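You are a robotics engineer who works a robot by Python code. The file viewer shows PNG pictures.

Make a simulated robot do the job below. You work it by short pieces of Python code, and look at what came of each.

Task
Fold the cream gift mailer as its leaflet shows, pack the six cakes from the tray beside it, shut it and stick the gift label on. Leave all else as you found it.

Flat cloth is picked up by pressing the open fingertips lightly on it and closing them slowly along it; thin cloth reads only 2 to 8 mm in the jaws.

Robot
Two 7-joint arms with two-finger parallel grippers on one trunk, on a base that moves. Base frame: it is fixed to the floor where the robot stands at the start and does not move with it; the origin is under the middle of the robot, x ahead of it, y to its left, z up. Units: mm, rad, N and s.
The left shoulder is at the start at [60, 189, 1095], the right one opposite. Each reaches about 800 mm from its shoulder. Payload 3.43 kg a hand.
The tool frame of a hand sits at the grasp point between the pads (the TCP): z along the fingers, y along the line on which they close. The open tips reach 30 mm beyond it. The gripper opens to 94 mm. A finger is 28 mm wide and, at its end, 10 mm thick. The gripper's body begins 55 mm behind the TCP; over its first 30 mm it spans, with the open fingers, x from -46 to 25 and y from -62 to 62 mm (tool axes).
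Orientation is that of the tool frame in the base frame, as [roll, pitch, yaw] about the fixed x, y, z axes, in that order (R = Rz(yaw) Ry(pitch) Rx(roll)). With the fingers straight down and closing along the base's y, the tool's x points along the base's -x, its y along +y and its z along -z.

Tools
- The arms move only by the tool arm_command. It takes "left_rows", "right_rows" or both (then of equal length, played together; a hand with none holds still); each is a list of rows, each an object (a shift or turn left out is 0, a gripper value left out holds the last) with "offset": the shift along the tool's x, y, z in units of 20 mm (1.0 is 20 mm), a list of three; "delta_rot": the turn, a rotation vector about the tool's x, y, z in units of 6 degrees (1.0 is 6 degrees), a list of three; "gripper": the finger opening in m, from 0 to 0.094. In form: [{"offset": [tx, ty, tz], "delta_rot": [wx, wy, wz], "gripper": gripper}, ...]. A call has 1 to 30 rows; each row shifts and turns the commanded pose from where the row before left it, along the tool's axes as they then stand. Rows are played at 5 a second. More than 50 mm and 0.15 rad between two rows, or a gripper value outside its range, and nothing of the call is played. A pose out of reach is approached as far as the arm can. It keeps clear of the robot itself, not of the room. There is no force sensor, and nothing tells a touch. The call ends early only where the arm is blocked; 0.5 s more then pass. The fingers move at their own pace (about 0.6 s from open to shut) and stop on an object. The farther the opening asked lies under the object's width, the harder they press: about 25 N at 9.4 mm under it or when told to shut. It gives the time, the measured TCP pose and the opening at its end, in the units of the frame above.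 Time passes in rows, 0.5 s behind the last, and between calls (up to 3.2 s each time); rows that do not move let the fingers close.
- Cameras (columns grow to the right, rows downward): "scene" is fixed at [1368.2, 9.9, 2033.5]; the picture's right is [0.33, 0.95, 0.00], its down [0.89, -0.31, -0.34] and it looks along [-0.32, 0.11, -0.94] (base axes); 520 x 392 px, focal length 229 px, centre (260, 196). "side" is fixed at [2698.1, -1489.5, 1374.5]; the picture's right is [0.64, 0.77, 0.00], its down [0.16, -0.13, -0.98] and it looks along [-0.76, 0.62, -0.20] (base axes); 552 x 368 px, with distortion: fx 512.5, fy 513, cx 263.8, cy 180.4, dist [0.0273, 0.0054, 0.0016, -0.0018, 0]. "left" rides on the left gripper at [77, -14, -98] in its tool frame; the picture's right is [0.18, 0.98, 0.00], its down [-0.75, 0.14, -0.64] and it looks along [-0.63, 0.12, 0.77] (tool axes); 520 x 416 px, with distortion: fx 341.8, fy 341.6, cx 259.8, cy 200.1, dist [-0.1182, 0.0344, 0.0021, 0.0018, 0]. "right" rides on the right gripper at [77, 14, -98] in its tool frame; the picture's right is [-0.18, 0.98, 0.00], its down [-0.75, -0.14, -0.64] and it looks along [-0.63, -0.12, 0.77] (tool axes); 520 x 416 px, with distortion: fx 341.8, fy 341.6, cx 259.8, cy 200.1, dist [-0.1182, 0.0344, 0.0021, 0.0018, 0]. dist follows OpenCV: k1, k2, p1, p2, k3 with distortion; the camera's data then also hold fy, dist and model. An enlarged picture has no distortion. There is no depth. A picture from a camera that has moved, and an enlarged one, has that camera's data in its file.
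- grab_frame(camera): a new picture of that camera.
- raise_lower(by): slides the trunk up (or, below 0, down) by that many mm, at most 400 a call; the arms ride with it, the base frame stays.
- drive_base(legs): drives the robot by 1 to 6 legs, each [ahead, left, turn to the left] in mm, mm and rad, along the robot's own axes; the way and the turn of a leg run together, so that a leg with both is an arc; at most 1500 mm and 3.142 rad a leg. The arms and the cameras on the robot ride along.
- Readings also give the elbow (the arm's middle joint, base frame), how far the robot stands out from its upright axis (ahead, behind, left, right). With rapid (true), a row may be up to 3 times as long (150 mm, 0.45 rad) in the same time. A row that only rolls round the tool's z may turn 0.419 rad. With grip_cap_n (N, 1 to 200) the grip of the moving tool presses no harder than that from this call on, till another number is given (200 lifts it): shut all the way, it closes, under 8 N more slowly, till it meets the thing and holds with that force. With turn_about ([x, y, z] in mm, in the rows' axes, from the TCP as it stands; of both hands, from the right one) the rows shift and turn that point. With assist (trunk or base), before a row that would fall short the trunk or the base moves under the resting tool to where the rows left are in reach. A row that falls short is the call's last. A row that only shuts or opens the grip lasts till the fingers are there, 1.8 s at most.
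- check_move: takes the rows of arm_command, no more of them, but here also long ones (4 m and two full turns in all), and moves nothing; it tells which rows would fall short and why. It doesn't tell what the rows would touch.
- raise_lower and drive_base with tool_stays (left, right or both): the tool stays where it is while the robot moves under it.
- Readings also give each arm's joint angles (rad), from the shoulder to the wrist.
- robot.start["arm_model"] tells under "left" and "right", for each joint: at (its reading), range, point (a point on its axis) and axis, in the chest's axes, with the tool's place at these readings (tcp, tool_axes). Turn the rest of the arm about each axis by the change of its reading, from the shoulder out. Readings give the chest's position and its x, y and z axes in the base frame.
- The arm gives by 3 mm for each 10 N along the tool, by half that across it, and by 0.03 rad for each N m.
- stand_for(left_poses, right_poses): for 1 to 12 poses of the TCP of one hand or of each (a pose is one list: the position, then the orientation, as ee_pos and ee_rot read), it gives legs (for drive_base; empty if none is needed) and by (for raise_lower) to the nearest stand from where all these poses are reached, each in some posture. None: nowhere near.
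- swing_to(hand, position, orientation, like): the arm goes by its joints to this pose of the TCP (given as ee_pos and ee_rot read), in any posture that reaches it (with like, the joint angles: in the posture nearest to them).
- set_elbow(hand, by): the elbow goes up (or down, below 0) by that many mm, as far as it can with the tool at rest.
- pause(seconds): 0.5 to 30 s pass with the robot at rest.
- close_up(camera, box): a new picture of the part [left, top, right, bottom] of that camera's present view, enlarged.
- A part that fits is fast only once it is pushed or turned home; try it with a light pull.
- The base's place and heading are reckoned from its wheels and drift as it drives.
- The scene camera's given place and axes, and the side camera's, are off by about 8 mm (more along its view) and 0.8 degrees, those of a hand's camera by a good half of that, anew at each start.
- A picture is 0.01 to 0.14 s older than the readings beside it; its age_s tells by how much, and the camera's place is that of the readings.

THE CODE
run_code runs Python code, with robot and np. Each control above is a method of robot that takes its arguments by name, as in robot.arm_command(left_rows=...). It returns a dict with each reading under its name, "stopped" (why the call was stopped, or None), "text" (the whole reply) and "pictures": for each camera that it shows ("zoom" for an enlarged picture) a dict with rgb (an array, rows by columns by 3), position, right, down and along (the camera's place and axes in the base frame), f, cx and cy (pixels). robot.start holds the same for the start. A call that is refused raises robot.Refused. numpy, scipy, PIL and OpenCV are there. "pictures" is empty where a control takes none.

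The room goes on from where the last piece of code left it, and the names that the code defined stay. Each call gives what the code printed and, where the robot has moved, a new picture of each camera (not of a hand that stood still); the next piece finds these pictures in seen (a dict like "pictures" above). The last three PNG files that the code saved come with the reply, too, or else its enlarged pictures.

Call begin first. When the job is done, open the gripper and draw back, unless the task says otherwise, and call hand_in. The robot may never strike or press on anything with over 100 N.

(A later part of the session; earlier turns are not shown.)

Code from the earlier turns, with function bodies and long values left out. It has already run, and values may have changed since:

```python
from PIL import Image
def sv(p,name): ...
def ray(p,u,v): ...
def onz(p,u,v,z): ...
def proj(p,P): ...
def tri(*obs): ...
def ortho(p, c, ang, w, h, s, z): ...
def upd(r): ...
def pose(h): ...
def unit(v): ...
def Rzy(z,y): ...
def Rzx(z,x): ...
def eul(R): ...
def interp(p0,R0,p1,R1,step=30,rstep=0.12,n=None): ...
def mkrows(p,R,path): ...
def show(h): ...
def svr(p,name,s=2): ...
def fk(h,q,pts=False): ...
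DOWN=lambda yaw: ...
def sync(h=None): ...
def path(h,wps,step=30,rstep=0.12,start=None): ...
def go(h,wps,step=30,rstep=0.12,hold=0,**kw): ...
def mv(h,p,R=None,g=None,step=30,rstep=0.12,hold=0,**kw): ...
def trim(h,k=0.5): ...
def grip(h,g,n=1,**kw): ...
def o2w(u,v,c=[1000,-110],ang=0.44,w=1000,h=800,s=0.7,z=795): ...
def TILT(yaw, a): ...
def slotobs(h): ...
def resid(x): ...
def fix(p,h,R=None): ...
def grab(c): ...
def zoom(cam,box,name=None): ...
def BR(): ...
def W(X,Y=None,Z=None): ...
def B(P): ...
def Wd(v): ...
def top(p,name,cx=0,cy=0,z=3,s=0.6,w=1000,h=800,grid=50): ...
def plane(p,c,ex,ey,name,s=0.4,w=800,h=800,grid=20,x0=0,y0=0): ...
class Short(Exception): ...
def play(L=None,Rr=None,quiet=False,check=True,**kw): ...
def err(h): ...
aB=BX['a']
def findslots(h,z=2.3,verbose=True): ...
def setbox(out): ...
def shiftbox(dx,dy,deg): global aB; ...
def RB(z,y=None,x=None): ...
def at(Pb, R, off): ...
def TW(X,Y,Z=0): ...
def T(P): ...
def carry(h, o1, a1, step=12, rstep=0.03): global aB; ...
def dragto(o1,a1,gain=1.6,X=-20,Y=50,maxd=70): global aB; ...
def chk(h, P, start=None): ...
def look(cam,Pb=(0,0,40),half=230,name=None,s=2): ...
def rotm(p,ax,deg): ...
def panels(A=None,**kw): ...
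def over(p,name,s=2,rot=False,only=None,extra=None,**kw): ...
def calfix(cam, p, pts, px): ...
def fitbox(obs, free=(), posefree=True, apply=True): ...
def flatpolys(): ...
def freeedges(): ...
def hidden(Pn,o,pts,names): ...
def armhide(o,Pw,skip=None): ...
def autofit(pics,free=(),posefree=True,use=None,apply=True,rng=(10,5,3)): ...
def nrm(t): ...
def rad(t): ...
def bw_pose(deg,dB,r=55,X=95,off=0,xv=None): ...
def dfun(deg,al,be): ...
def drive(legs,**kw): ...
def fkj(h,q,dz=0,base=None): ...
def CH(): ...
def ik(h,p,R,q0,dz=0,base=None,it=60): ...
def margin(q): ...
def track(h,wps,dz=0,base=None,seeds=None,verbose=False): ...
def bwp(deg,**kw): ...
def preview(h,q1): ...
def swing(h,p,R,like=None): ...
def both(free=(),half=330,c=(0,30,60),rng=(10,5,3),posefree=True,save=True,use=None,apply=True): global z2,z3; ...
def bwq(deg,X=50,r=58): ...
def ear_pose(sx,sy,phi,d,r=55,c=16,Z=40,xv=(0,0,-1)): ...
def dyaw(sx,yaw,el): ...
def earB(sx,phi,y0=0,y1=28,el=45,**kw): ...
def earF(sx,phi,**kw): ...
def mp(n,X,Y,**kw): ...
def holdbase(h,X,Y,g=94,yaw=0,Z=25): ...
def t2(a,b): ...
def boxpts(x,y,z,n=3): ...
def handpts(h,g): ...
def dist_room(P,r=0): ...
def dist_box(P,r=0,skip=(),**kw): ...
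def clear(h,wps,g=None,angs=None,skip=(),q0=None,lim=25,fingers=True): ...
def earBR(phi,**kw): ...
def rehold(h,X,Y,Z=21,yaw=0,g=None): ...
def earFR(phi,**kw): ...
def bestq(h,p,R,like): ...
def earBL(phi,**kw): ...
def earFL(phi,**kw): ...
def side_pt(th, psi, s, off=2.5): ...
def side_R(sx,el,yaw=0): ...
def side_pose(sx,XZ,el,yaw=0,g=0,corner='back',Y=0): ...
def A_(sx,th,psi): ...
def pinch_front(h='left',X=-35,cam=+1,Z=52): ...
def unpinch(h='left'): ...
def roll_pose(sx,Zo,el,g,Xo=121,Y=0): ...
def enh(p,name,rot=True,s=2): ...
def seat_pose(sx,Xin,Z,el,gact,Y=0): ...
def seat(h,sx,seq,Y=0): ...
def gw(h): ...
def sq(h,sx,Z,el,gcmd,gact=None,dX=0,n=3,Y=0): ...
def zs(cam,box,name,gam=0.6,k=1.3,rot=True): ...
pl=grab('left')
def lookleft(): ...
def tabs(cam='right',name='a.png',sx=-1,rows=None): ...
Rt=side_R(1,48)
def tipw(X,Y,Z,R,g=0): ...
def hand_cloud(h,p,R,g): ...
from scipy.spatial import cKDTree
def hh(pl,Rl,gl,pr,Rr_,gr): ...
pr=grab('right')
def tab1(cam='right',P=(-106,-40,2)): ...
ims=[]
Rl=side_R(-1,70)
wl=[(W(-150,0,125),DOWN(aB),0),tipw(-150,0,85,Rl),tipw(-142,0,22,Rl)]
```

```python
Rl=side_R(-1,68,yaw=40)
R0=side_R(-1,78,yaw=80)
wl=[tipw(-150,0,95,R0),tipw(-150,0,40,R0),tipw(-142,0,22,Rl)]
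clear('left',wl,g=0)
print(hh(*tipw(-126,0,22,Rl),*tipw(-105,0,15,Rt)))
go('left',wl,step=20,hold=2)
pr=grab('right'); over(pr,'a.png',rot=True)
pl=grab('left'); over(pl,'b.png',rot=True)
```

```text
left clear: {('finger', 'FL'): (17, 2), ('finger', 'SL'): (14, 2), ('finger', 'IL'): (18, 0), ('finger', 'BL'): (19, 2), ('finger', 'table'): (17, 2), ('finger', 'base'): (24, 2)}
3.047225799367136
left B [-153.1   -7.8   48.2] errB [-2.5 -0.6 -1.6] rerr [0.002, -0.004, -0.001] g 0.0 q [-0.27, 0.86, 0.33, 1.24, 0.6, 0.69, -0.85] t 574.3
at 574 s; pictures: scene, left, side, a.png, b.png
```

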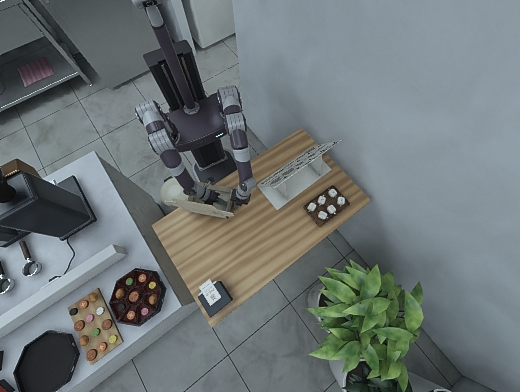

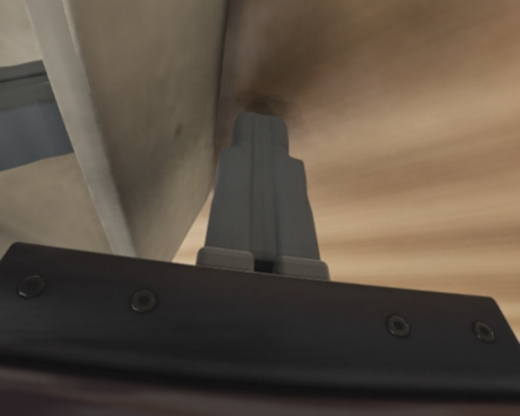

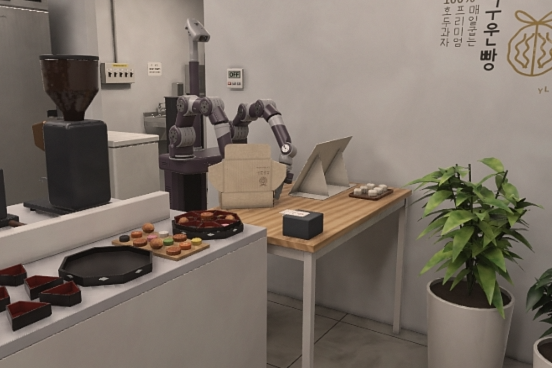

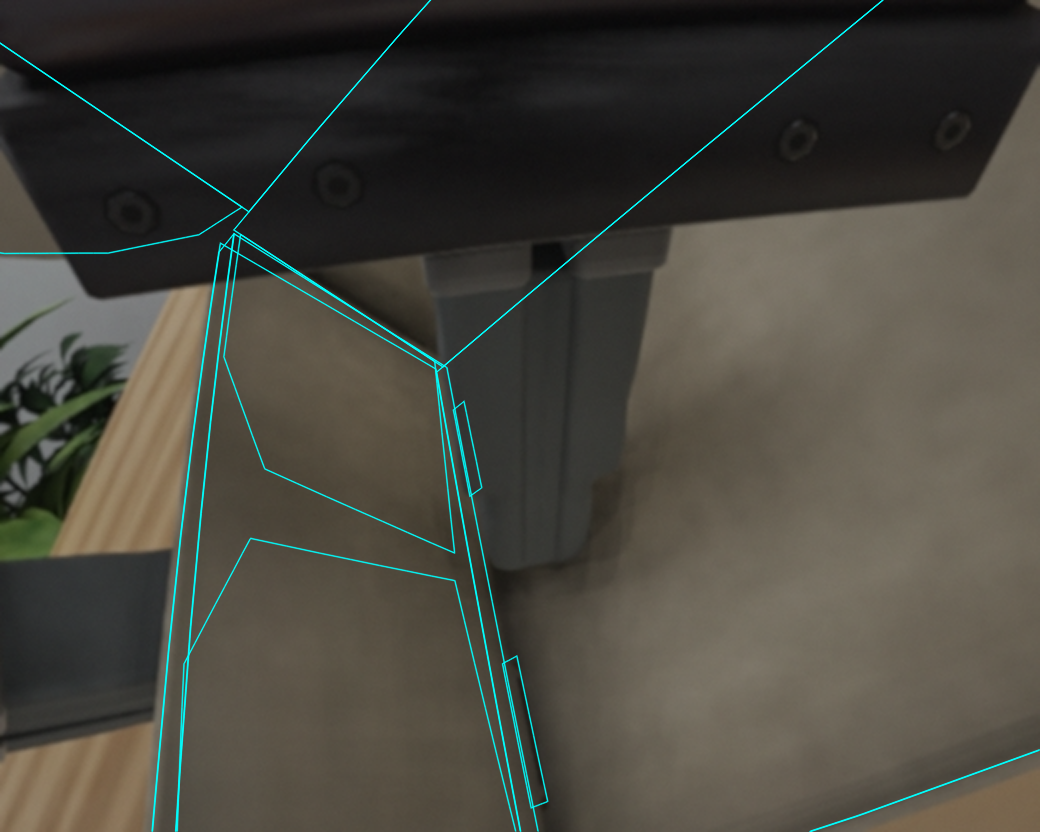

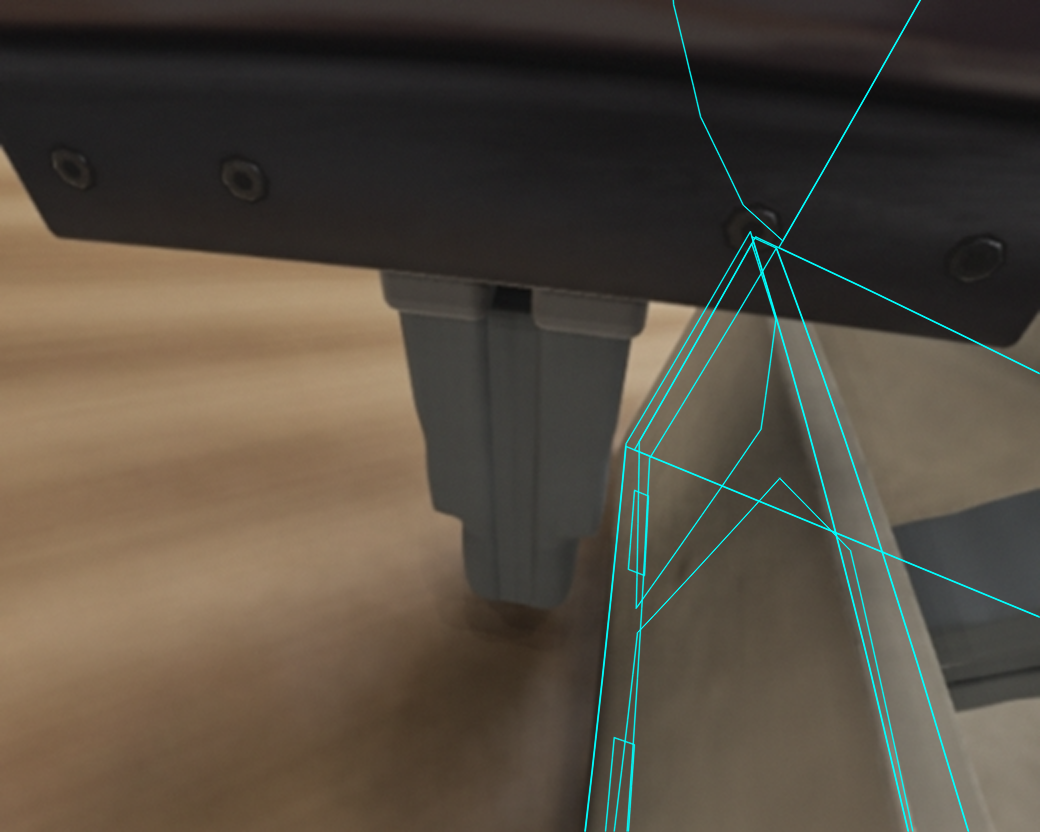

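```python
A1=hand_cloud('left',*tipw(-126,0,22,Rl)); A2=hand_cloud('right',*tipw(-105,0,15,Rt))
A1=A1[B(A1)[:,2]>45]; A2=A2[B(A2)[:,2]>45]; print('upper gap',cKDTree(A1).query(A2)[0].min())
play(L=path('left',[tipw(-127,0,23,Rl)],6,0.1),Rr=path('right',[tipw(-99,0,15,Rt)],6,0.1),quiet=True)
ims=[tab1()]
for Xl,Xr,Zr in ((-125,-102,15),(-123.5,-103.5,15.5),(-122,-105,16),(-121,-106,16.5)):
    play(L=[tipw(Xl,0,23,Rl)]*2,Rr=[tipw(Xr,0,Zr,Rt)]*2); ims.append(tab1())
Image.fromarray(np.concatenate(ims,1)).resize((1200,615)).save('a.png')
```

```text
upper gap 21.155414531757692
left B [-135.6   -8.2   48.4] errB [-2.  -1.  -2.4] rerr [0.003, 0.0, -0.001] g 0.0 q [-0.3, 0.83, 0.35, 1.27, 0.62, 0.66, -0.84] t 575.7
right B [-80.3  -1.   35.3] errB [ 1.7 -1.  -2. ] rerr [-0.005, -0.006, -0.005] g 0.0 q [-0.02, 0.39, 0.96, 1.48, 1.92, 0.57, -1.12] t 575.7
left B [-134.7   -6.7   48.7] errB [-2.6  0.5 -2.1] rerr [0.003, 0.004, 0.002] g 0.0 q [-0.31, 0.83, 0.35, 1.28, 0.62, 0.65, -0.84] t 576.3
right B [-80.1  -0.7  35.3] errB [ 3.4 -0.7 -2.5] rerr [-0.006, -0.007, -0.003] g 0.0 q [-0.01, 0.39, 0.96, 1.48, 1.91, 0.57, -1.11] t 576.3
left B [-134.2   -6.9   49. ] errB [-3.6  0.4 -1.8] rerr [0.003, 0.004, 0.001] g 0.0 q [-0.31, 0.83, 0.35, 1.28, 0.62, 0.65, -0.83] t 576.9
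right B [-81.2  -1.5  38. ] errB [ 3.7 -1.5 -0.3] rerr [-0.006, -0.007, -0.002] g 0.0 q [-0.02, 0.4, 0.95, 1.48, 1.91, 0.56, -1.11] t 576.9
left B [-134.4   -7.9   50. ] errB [-4.8 -0.7 -0.8] rerr [0.003, 0.005, 0.001] g 0.0 q [-0.31, 0.82, 0.35, 1.28, 0.62, 0.65, -0.83] t 577.4
right B [-81.5  -1.7  38.4] errB [ 4.5 -1.7 -0.4] rerr [-0.007, -0.01, -0.002] g 0.0 q [-0.02, 0.39, 0.95, 1.48, 1.91, 0.56, -1.1] t 577.4
at 577 s; pictures: scene, right, left, side, a.png
```

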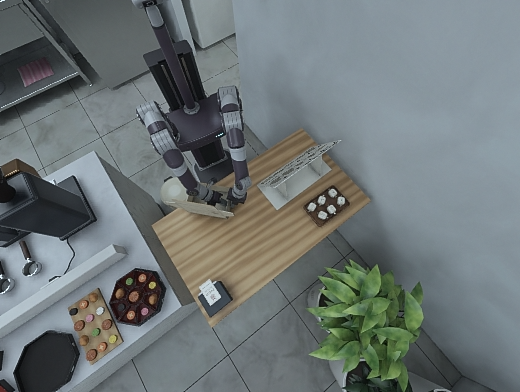

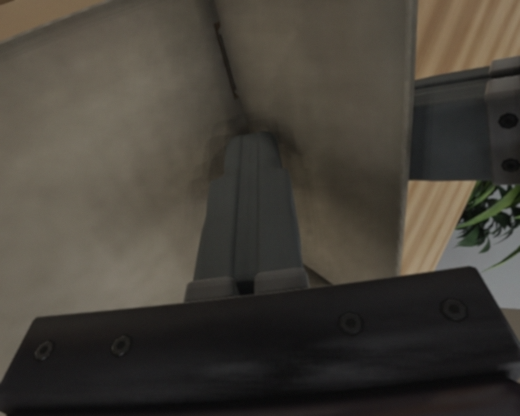

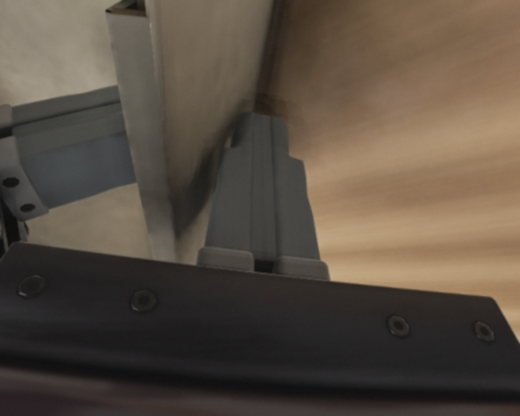

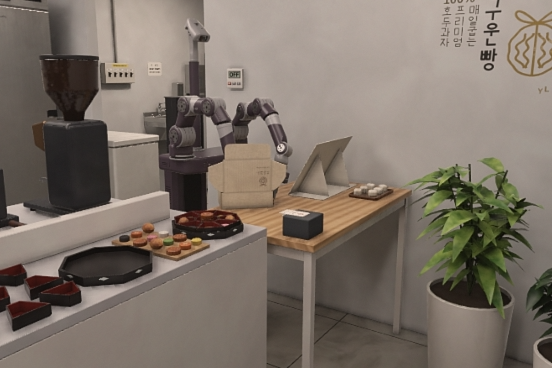

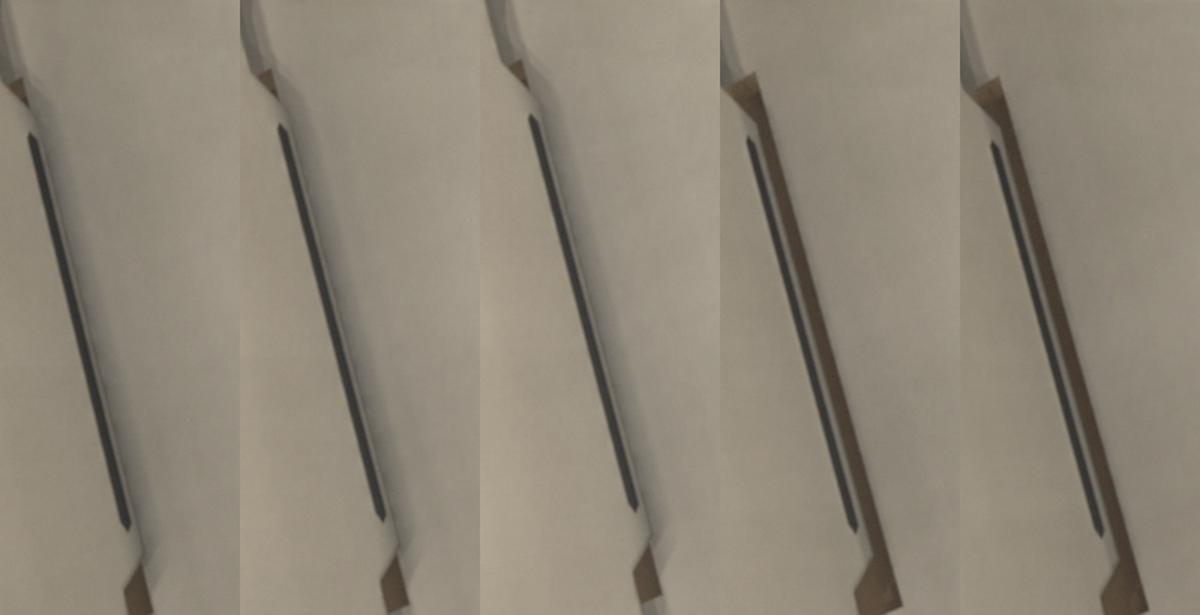

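```python
def tab1(cam='right',P=(-107,-40,2)):
    p=grab(cam); c=proj(p,W(P))[0]
    z=zoom(cam,[max(0,c[0]-60),max(0,c[1]-48),min(520,c[0]+60),max(96,c[1]+48)])
    im=np.asarray(z['rgb']).astype(float); im=(np.clip((im/255)**0.7*1.4,0,1)*255).astype(np.uint8)[::-1,::-1]
    return im[:410,180:340]
ims=[]
for Xl,Zl,Xr,Zr in ((-121.5,23,-105.5,14.5),(-122,23.5,-105,12.5),(-122,24,-105,11)):
    play(L=[tipw(Xl,0,Zl,Rl)]*3,Rr=[tipw(Xr,0,Zr,Rt)]*3); ims.append(tab1())
Image.fromarray(np.concatenate(ims,1)).resize((960,820)).save('a.png')
```

```text
left B [-133.7   -8.8   48.9] errB [-3.6 -1.6 -1.9] rerr [0.003, 0.008, 0.002] g 0.0 q [-0.31, 0.82, 0.35, 1.28, 0.62, 0.65, -0.83] t 578.1
right B [-81.5  -1.7  37.6] errB [ 3.9 -1.7  0.8] rerr [-0.006, -0.009, -0.002] g 0.0 q [-0.02, 0.4, 0.95, 1.48, 1.91, 0.56, -1.11] t 578.1
left B [-133.8   -9.    48.9] errB [-3.2 -1.8 -2.4] rerr [0.003, 0.008, 0.002] g 0.0 q [-0.31, 0.82, 0.35, 1.28, 0.62, 0.65, -0.83] t 579.0
right B [-81.2  -1.3  36.7] errB [ 3.7 -1.3  1.9] rerr [-0.004, -0.003, -0.001] g 0.0 q [-0.02, 0.4, 0.96, 1.47, 1.91, 0.57, -1.11] t 579.0
left B [-133.8   -9.    48.9] errB [-3.2 -1.8 -2.9] rerr [0.005, 0.008, 0.002] g 0.0 q [-0.31, 0.82, 0.35, 1.28, 0.62, 0.65, -0.83] t 579.8
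right B [-82.1  -0.3  35.5] errB [ 2.9 -0.3  2.2] rerr [-0.006, -0.001, 0.0] g 0.0 q [-0.02, 0.4, 0.96, 1.47, 1.91, 0.57, -1.12] t 579.8
at 580 s; pictures: scene, side, a.png
```

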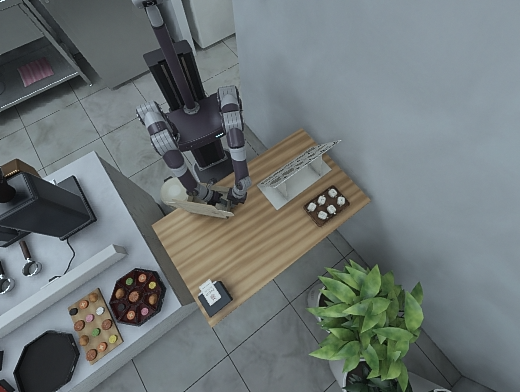

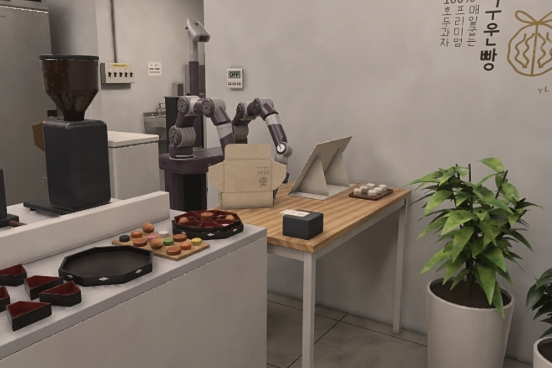

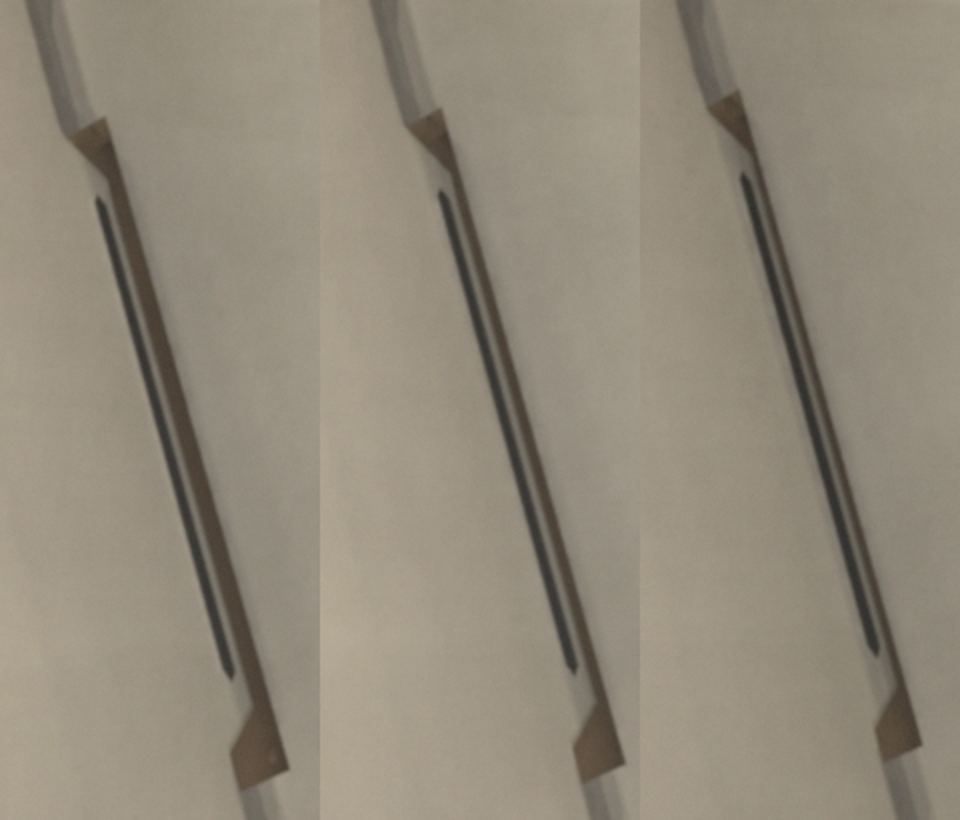

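```python
ims=[]
for Xl,Zl,Xr,Zr in ((-122,24,-105.5,9.5),(-122,24,-106,8),(-122,24,-106.5,6.5)):
    play(L=[tipw(Xl,0,Zl,Rl)]*3,Rr=[tipw(Xr,0,Zr,Rt)]*3); ims.append(tab1())
Image.fromarray(np.concatenate(ims,1)).resize((960,820)).save('a.png')
```

```text
left B [-133.8   -9.    49. ] errB [-3.2 -1.8 -2.8] rerr [0.005, 0.01, 0.003] g 0.0 q [-0.31, 0.82, 0.35, 1.28, 0.62, 0.65, -0.83] t 580.5
right B [-81.8  -1.1  35.6] errB [ 3.6 -1.1  3.8] rerr [-0.008, 0.001, -0.003] g 0.0 q [-0.02, 0.4, 0.96, 1.47, 1.92, 0.57, -1.12] t 580.5
left B [-133.8   -9.1   49. ] errB [-3.2 -1.9 -2.8] rerr [0.005, 0.01, 0.003] g 0.0 q [-0.31, 0.82, 0.35, 1.28, 0.62, 0.65, -0.83] t 581.2
right B [-82.8  -1.4  32.7] errB [ 3.1 -1.4  2.4] rerr [-0.008, 0.001, -0.003] g 0.0 q [-0.02, 0.41, 0.96, 1.46, 1.92, 0.58, -1.12] t 581.2
left B [-133.8   -9.1   49. ] errB [-3.2 -1.9 -2.8] rerr [0.003, 0.01, 0.003] g 0.0 q [-0.31, 0.82, 0.35, 1.28, 0.62, 0.65, -0.83] t 581.9
right B [-82.6  -0.6  31.8] errB [ 3.8 -0.6  3. ] rerr [-0.008, 0.001, -0.003] g 0.0 q [-0.02, 0.41, 0.96, 1.46, 1.92, 0.58, -1.12] t 581.9
at 582 s; pictures: scene, right, side, a.png
```

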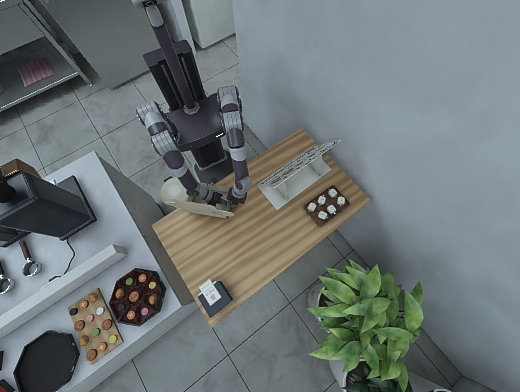

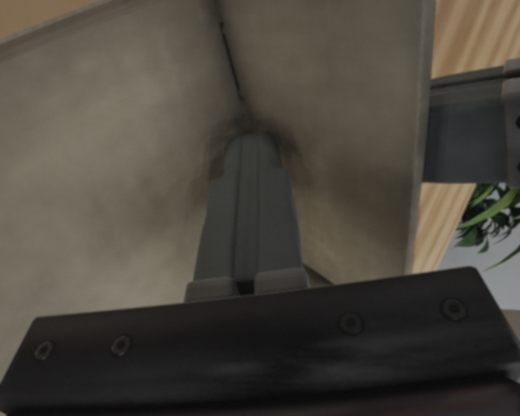

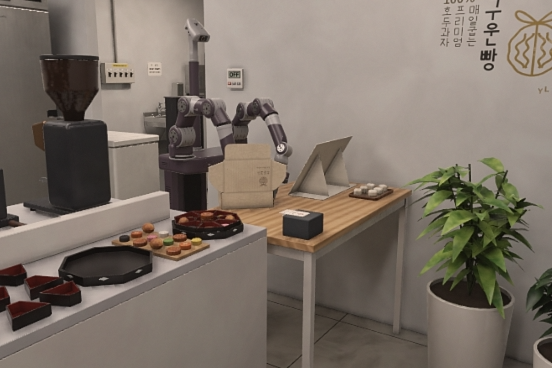

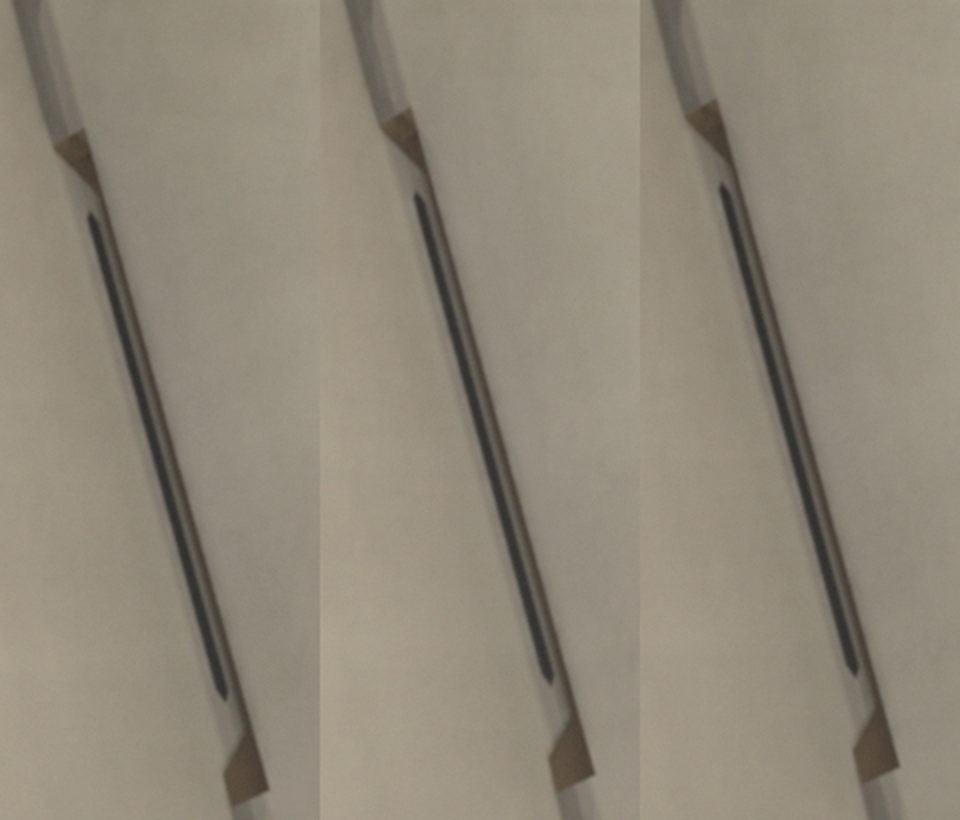

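```python
ims=[]
for Xl,Zl,Xr,Zr in ((-123,24,-105,6.5),(-124,24,-104,6.5),(-125,24,-103,6.5),(-126,24,-102,7),(-128,24,-100,8),(-132,24,-96,11)):
    play(L=[tipw(Xl,0,Zl,Rl)]*3,Rr=[tipw(Xr,0,Zr,Rt)]*3); ims.append(tab1())
Image.fromarray(np.concatenate(ims,1)).resize((1440,615)).save('a.png')
```

```text
left B [-134.1   -9.    49. ] errB [-2.4 -1.8 -2.8] rerr [0.002, 0.009, -0.001] g 0.0 q [-0.31, 0.83, 0.35, 1.28, 0.61, 0.65, -0.83] t 582.6
right B [-82.2  -1.4  31. ] errB [ 2.7 -1.4  2.2] rerr [-0.006, -0.0, -0.003] g 0.0 q [-0.02, 0.41, 0.97, 1.46, 1.93, 0.58, -1.13] t 582.6
left B [-134.4   -7.2   50.5] errB [-1.8 -0.  -1.3] rerr [0.002, 0.002, -0.0] g 0.0 q [-0.31, 0.83, 0.35, 1.27, 0.61, 0.66, -0.83] t 583.6
right B [-82.1  -1.   30.6] errB [ 1.8 -1.   1.8] rerr [-0.007, -0.001, -0.004] g 0.0 q [-0.02, 0.41, 0.97, 1.45, 1.92, 0.58, -1.13] t 583.6
left B [-136.4   -8.3   49.6] errB [-2.8 -1.1 -2.2] rerr [0.001, 0.001, -0.002] g 0.0 q [-0.3, 0.83, 0.35, 1.27, 0.62, 0.66, -0.84] t 584.3
right B [-82.   -1.   30.6] errB [ 1.  -1.   1.8] rerr [-0.006, 0.003, -0.004] g 0.0 q [-0.01, 0.41, 0.97, 1.45, 1.92, 0.58, -1.13] t 584.3
left B [-136.4   -8.2   51.3] errB [-1.8 -1.  -0.5] rerr [0.002, -0.001, -0.0] g 0.0 q [-0.3, 0.83, 0.35, 1.27, 0.62, 0.67, -0.84] t 585.0
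right B [-82.   -0.4  32.2] errB [-0.1 -0.4  2.9] rerr [-0.004, 0.004, -0.005] g 0.0 q [-0.01, 0.41, 0.98, 1.45, 1.93, 0.58, -1.14] t 585.0
left B [-137.1   -5.8   51.8] errB [-0.5  1.4 -0. ] rerr [0.002, -0.001, -0.0] g 0.0 q [-0.3, 0.83, 0.34, 1.26, 0.61, 0.67, -0.83] t 586.4
right B [-79.4  -1.   30.4] errB [ 0.5 -1.   0.1] rerr [-0.004, 0.001, -0.002] g 0.0 q [-0.01, 0.4, 0.98, 1.46, 1.93, 0.58, -1.14] t 586.4
left B [-142.1   -6.6   49.6] errB [-1.5  0.6 -2.2] rerr [0.002, -0.001, -0.0] g 0.0 q [-0.29, 0.84, 0.34, 1.26, 0.61, 0.68, -0.84] t 587.1
right B [-75.   -0.2  33.1] errB [ 0.9 -0.2 -0.2] rerr [-0.003, -0.003, -0.004] g 0.0 q [-0.0, 0.39, 0.98, 1.48, 1.92, 0.58, -1.14] t 587.1
at 587 s; pictures: scene, right, left, side, a.png
```

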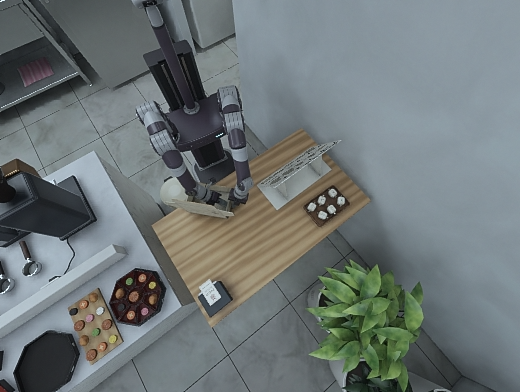

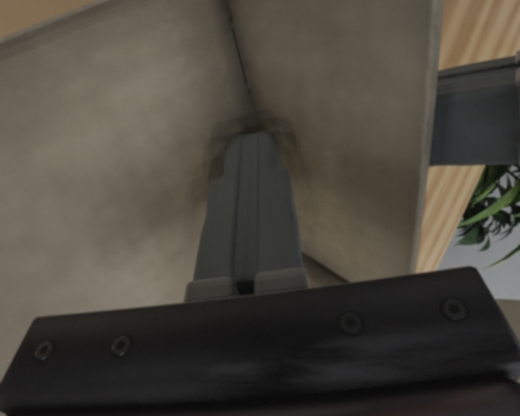

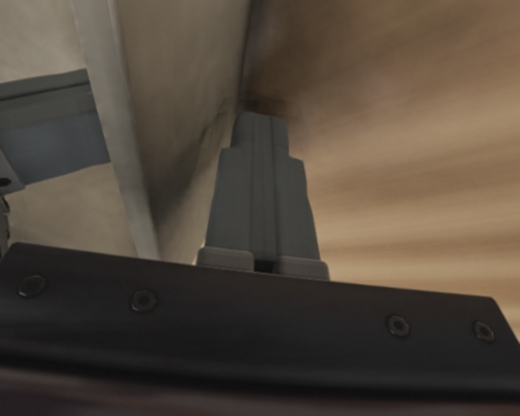

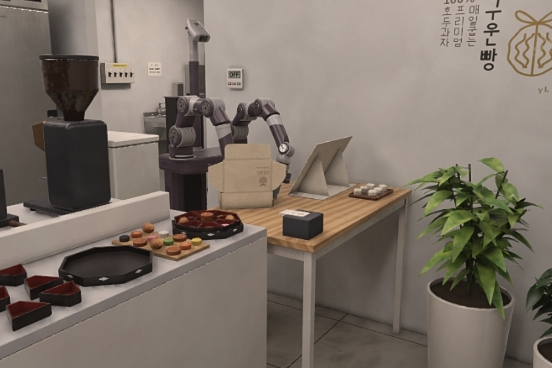

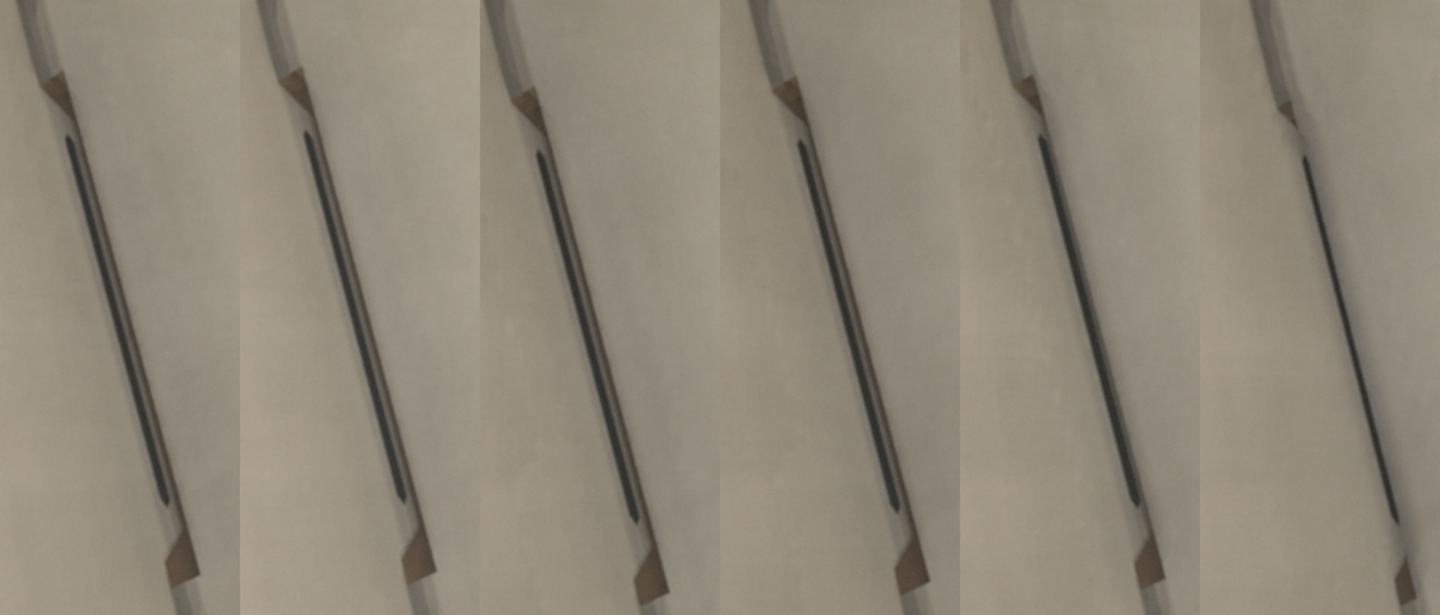

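```python
go('right',[tipw(-88,0,15,Rt)],step=6,quiet=True)
go('left',[tipw(-145,0,25,Rl),tipw(-150,0,40,R0),tipw(-150,0,98,R0),(W(-109,0,125),DOWN(aB),0)],step=20,hold=2); trim('left')
ims=[tab1()]
for Z in (110,107,104,101):
    mv('left',W(-109,0,Z),step=4,hold=2); ims.append(tab1())
mv('left',W(-109,0,118),step=4,hold=4); ims.append(tab1())
Image.fromarray(np.concatenate(ims,1)).resize((1440,615)).save('a.png')
```

```text
left B [-109.4    0.1  124.8] errB [-0.4  0.1 -0.2] rerr [0.003, 0.004, 0.004] g 0.0 q [-0.5, 0.82, 0.18, 1.2, -0.0, 0.94, -0.18] t 590.3
left B [-110.1   -0.6  108.6] errB [-1.1 -0.6 -1.4] rerr [0.004, -0.0, 0.002] g 0.0 q [-0.5, 0.84, 0.19, 1.2, -0.0, 0.91, -0.18] t 591.6
left B [-108.2   -0.6  108.8] errB [ 0.8 -0.6  1.8] rerr [0.002, -0.0, 0.002] g 0.0 q [-0.5, 0.84, 0.19, 1.2, -0.0, 0.91, -0.18] t 592.3
left B [-108.4   -0.4  108.6] errB [ 0.6 -0.4  4.6] rerr [0.002, -0.0, 0.002] g 0.0 q [-0.5, 0.85, 0.19, 1.19, 0.0, 0.91, -0.18] t 593.0
left B [-108.2   -0.4  108.4] errB [ 0.8 -0.4  7.4] rerr [-0.0, -0.0, 0.002] g 0.0 q [-0.5, 0.85, 0.19, 1.19, -0.0, 0.91, -0.18] t 593.7
left B [-108.9   -0.7  116.8] errB [ 0.1 -0.7 -1.2] rerr [0.004, -0.0, 0.002] g 0.0 q [-0.5, 0.83, 0.19, 1.2, -0.0, 0.92, -0.18] t 595.6
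at 596 s; pictures: scene, right, left, side, a.png
```

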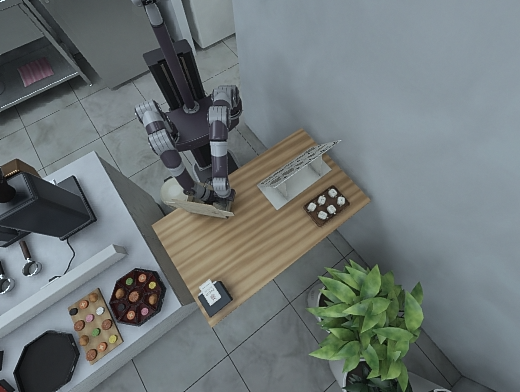

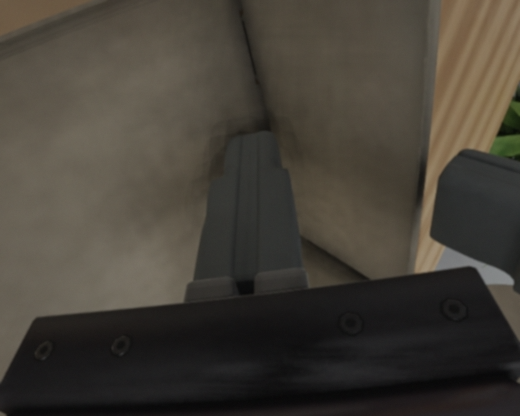

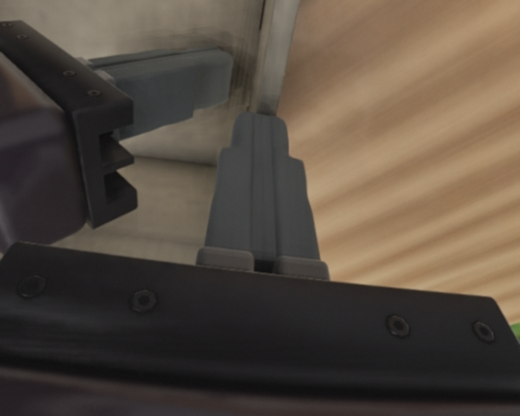

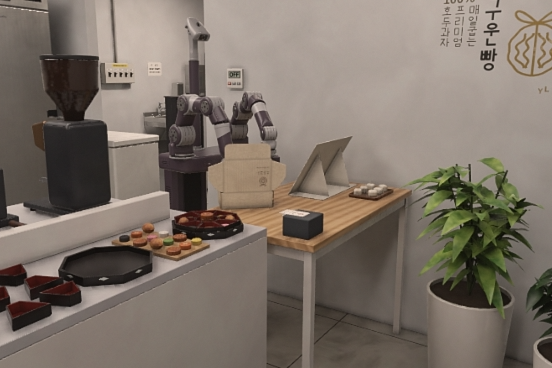

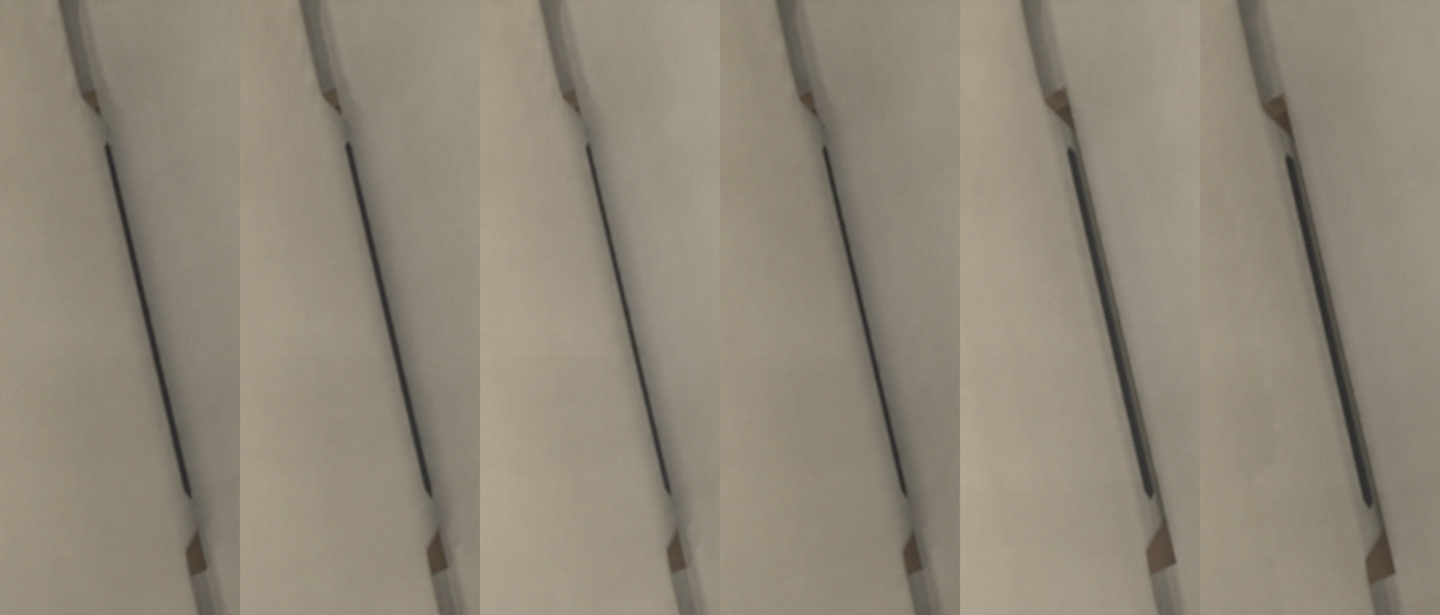

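```python
go('right',[tipw(-60,0,40,Rt),tipw(-30,-5,110,Rt),(W(30,-10,150),DOWN(aB),0),(W(25,0,140),DOWN(aB+np.pi/2),94),(W(15,0,75),DOWN(aB+np.pi/2),94)],step=25,rstep=0.13,hold=2)
r=tabs(); Image.fromarray(r).resize((1560,210)).save('a.png')
mv('left',W(-100,-75,135),DOWN(aB),g=94,hold=2)
pl=grab('left'); over(pl,'b.png',rot=True)
c=proj(pl,W(-112,-76,70))[0]; print(c)
z=zs('left',[max(0,c[0]-60),max(0,c[1]-48),min(520,c[0]+60),max(96,c[1]+48)],'c.png',gam=0.7)
```

```text
right B [15.4  0.9 75.2] errB [0.4 0.9 0.2] rerr [-0.002, -0.006, -0.004] g 94.0 q [-0.1, 0.6, 0.18, 1.95, -0.01, 0.41, -0.77] t 601.8
left B [-101.6  -75.3  133.2] errB [-1.6 -0.3 -1.8] rerr [0.002, -0.004, 0.002] g 93.7 q [-0.49, 0.53, 0.31, 1.54, 0.0, 0.75, -0.21] t 602.9
[277.8 107.8]
at 603 s; pictures: scene, right, left, side, a.png, b.png, c.png
```

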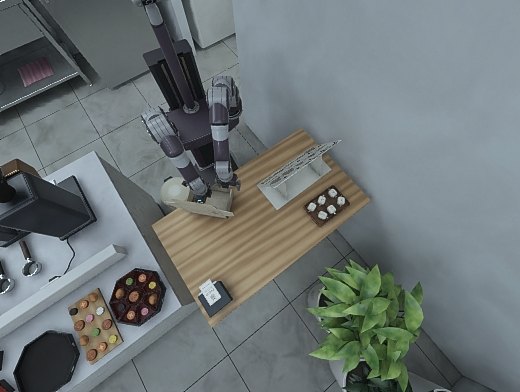

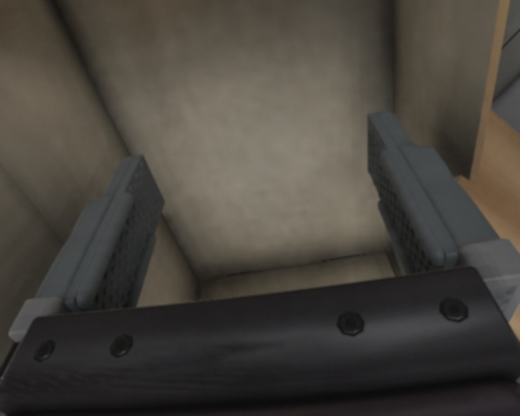

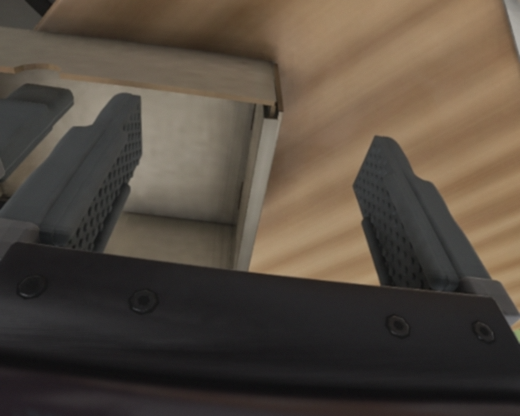

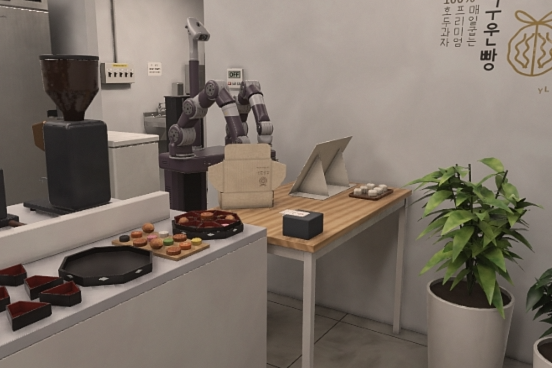

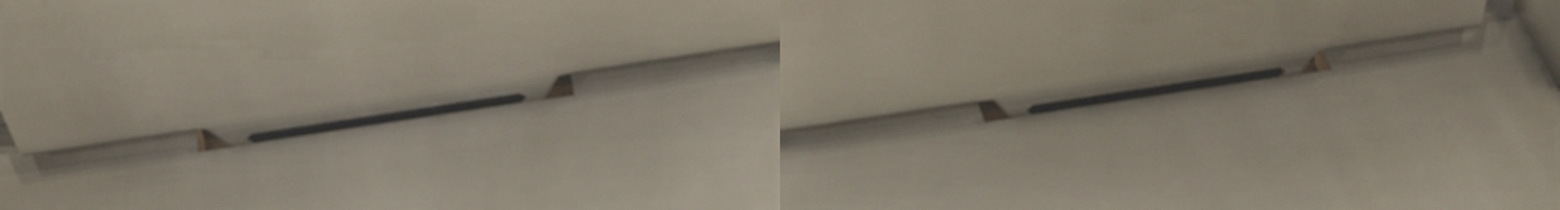

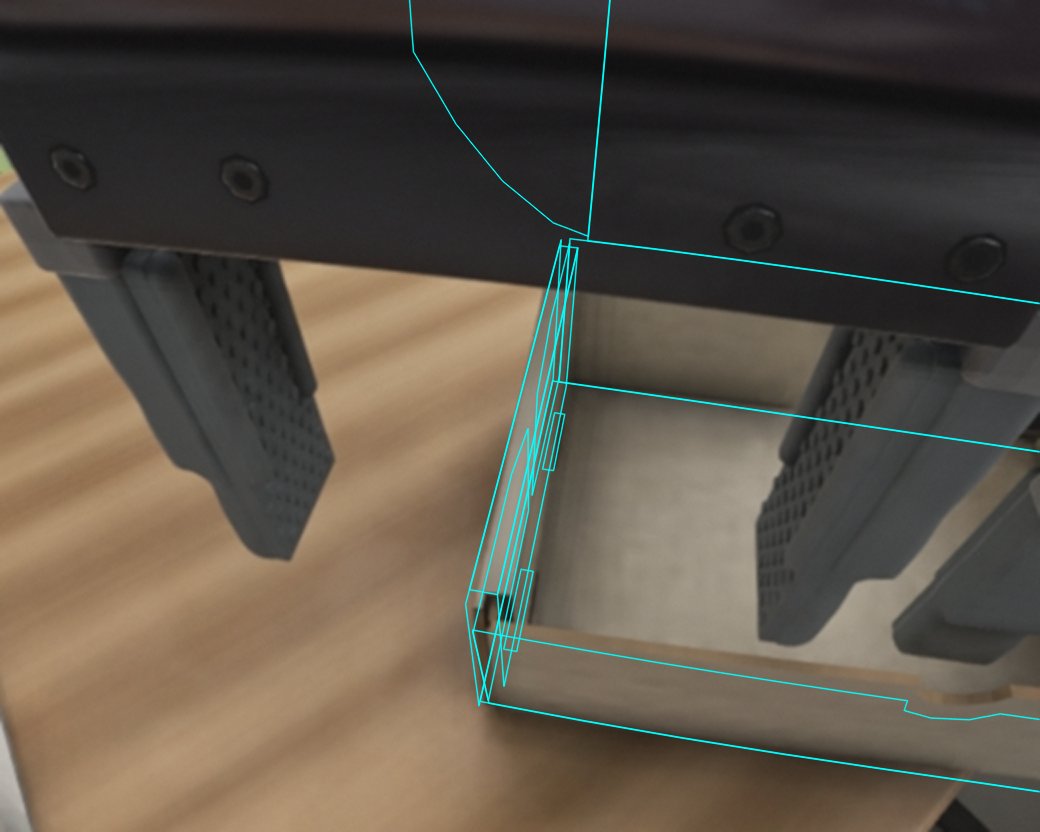

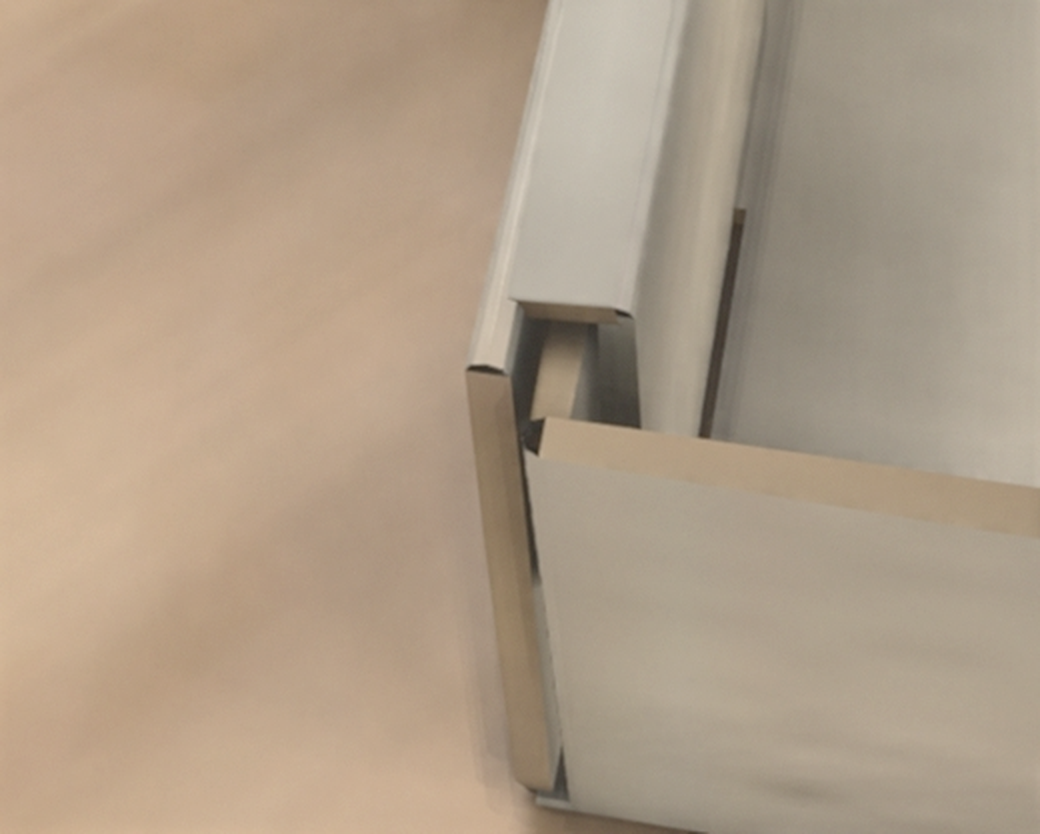

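```python
mv('right',W(15,0,140),step=20,quiet=True)
mv('right',W(100,-75,135),DOWN(aB),g=94,hold=2,rstep=0.14)
pr=grab('right')
c=proj(pr,W(112,-76,70))[0]; print(c)
z=zs('right',[max(0,c[0]-60),max(0,c[1]-48),min(520,c[0]+60),max(96,c[1]+48)],'a.png',gam=0.7)
z=look('side',(112,75,60),half=45,name='b.png')
z=look('side',(-112,75,60),half=45,name='c.png')
```

```text
right B [ 99.3 -76.2 133.3] errB [-0.7 -1.2 -1.7] rerr [-0.0, -0.002, -0.008] g 94.0 q [-0.08, 0.19, 0.25, 2.35, -0.01, 0.35, 0.78] t 607.2
[237.7 128. ]
at 607 s; pictures: scene, right, side, a.png, b.png, c.png
```

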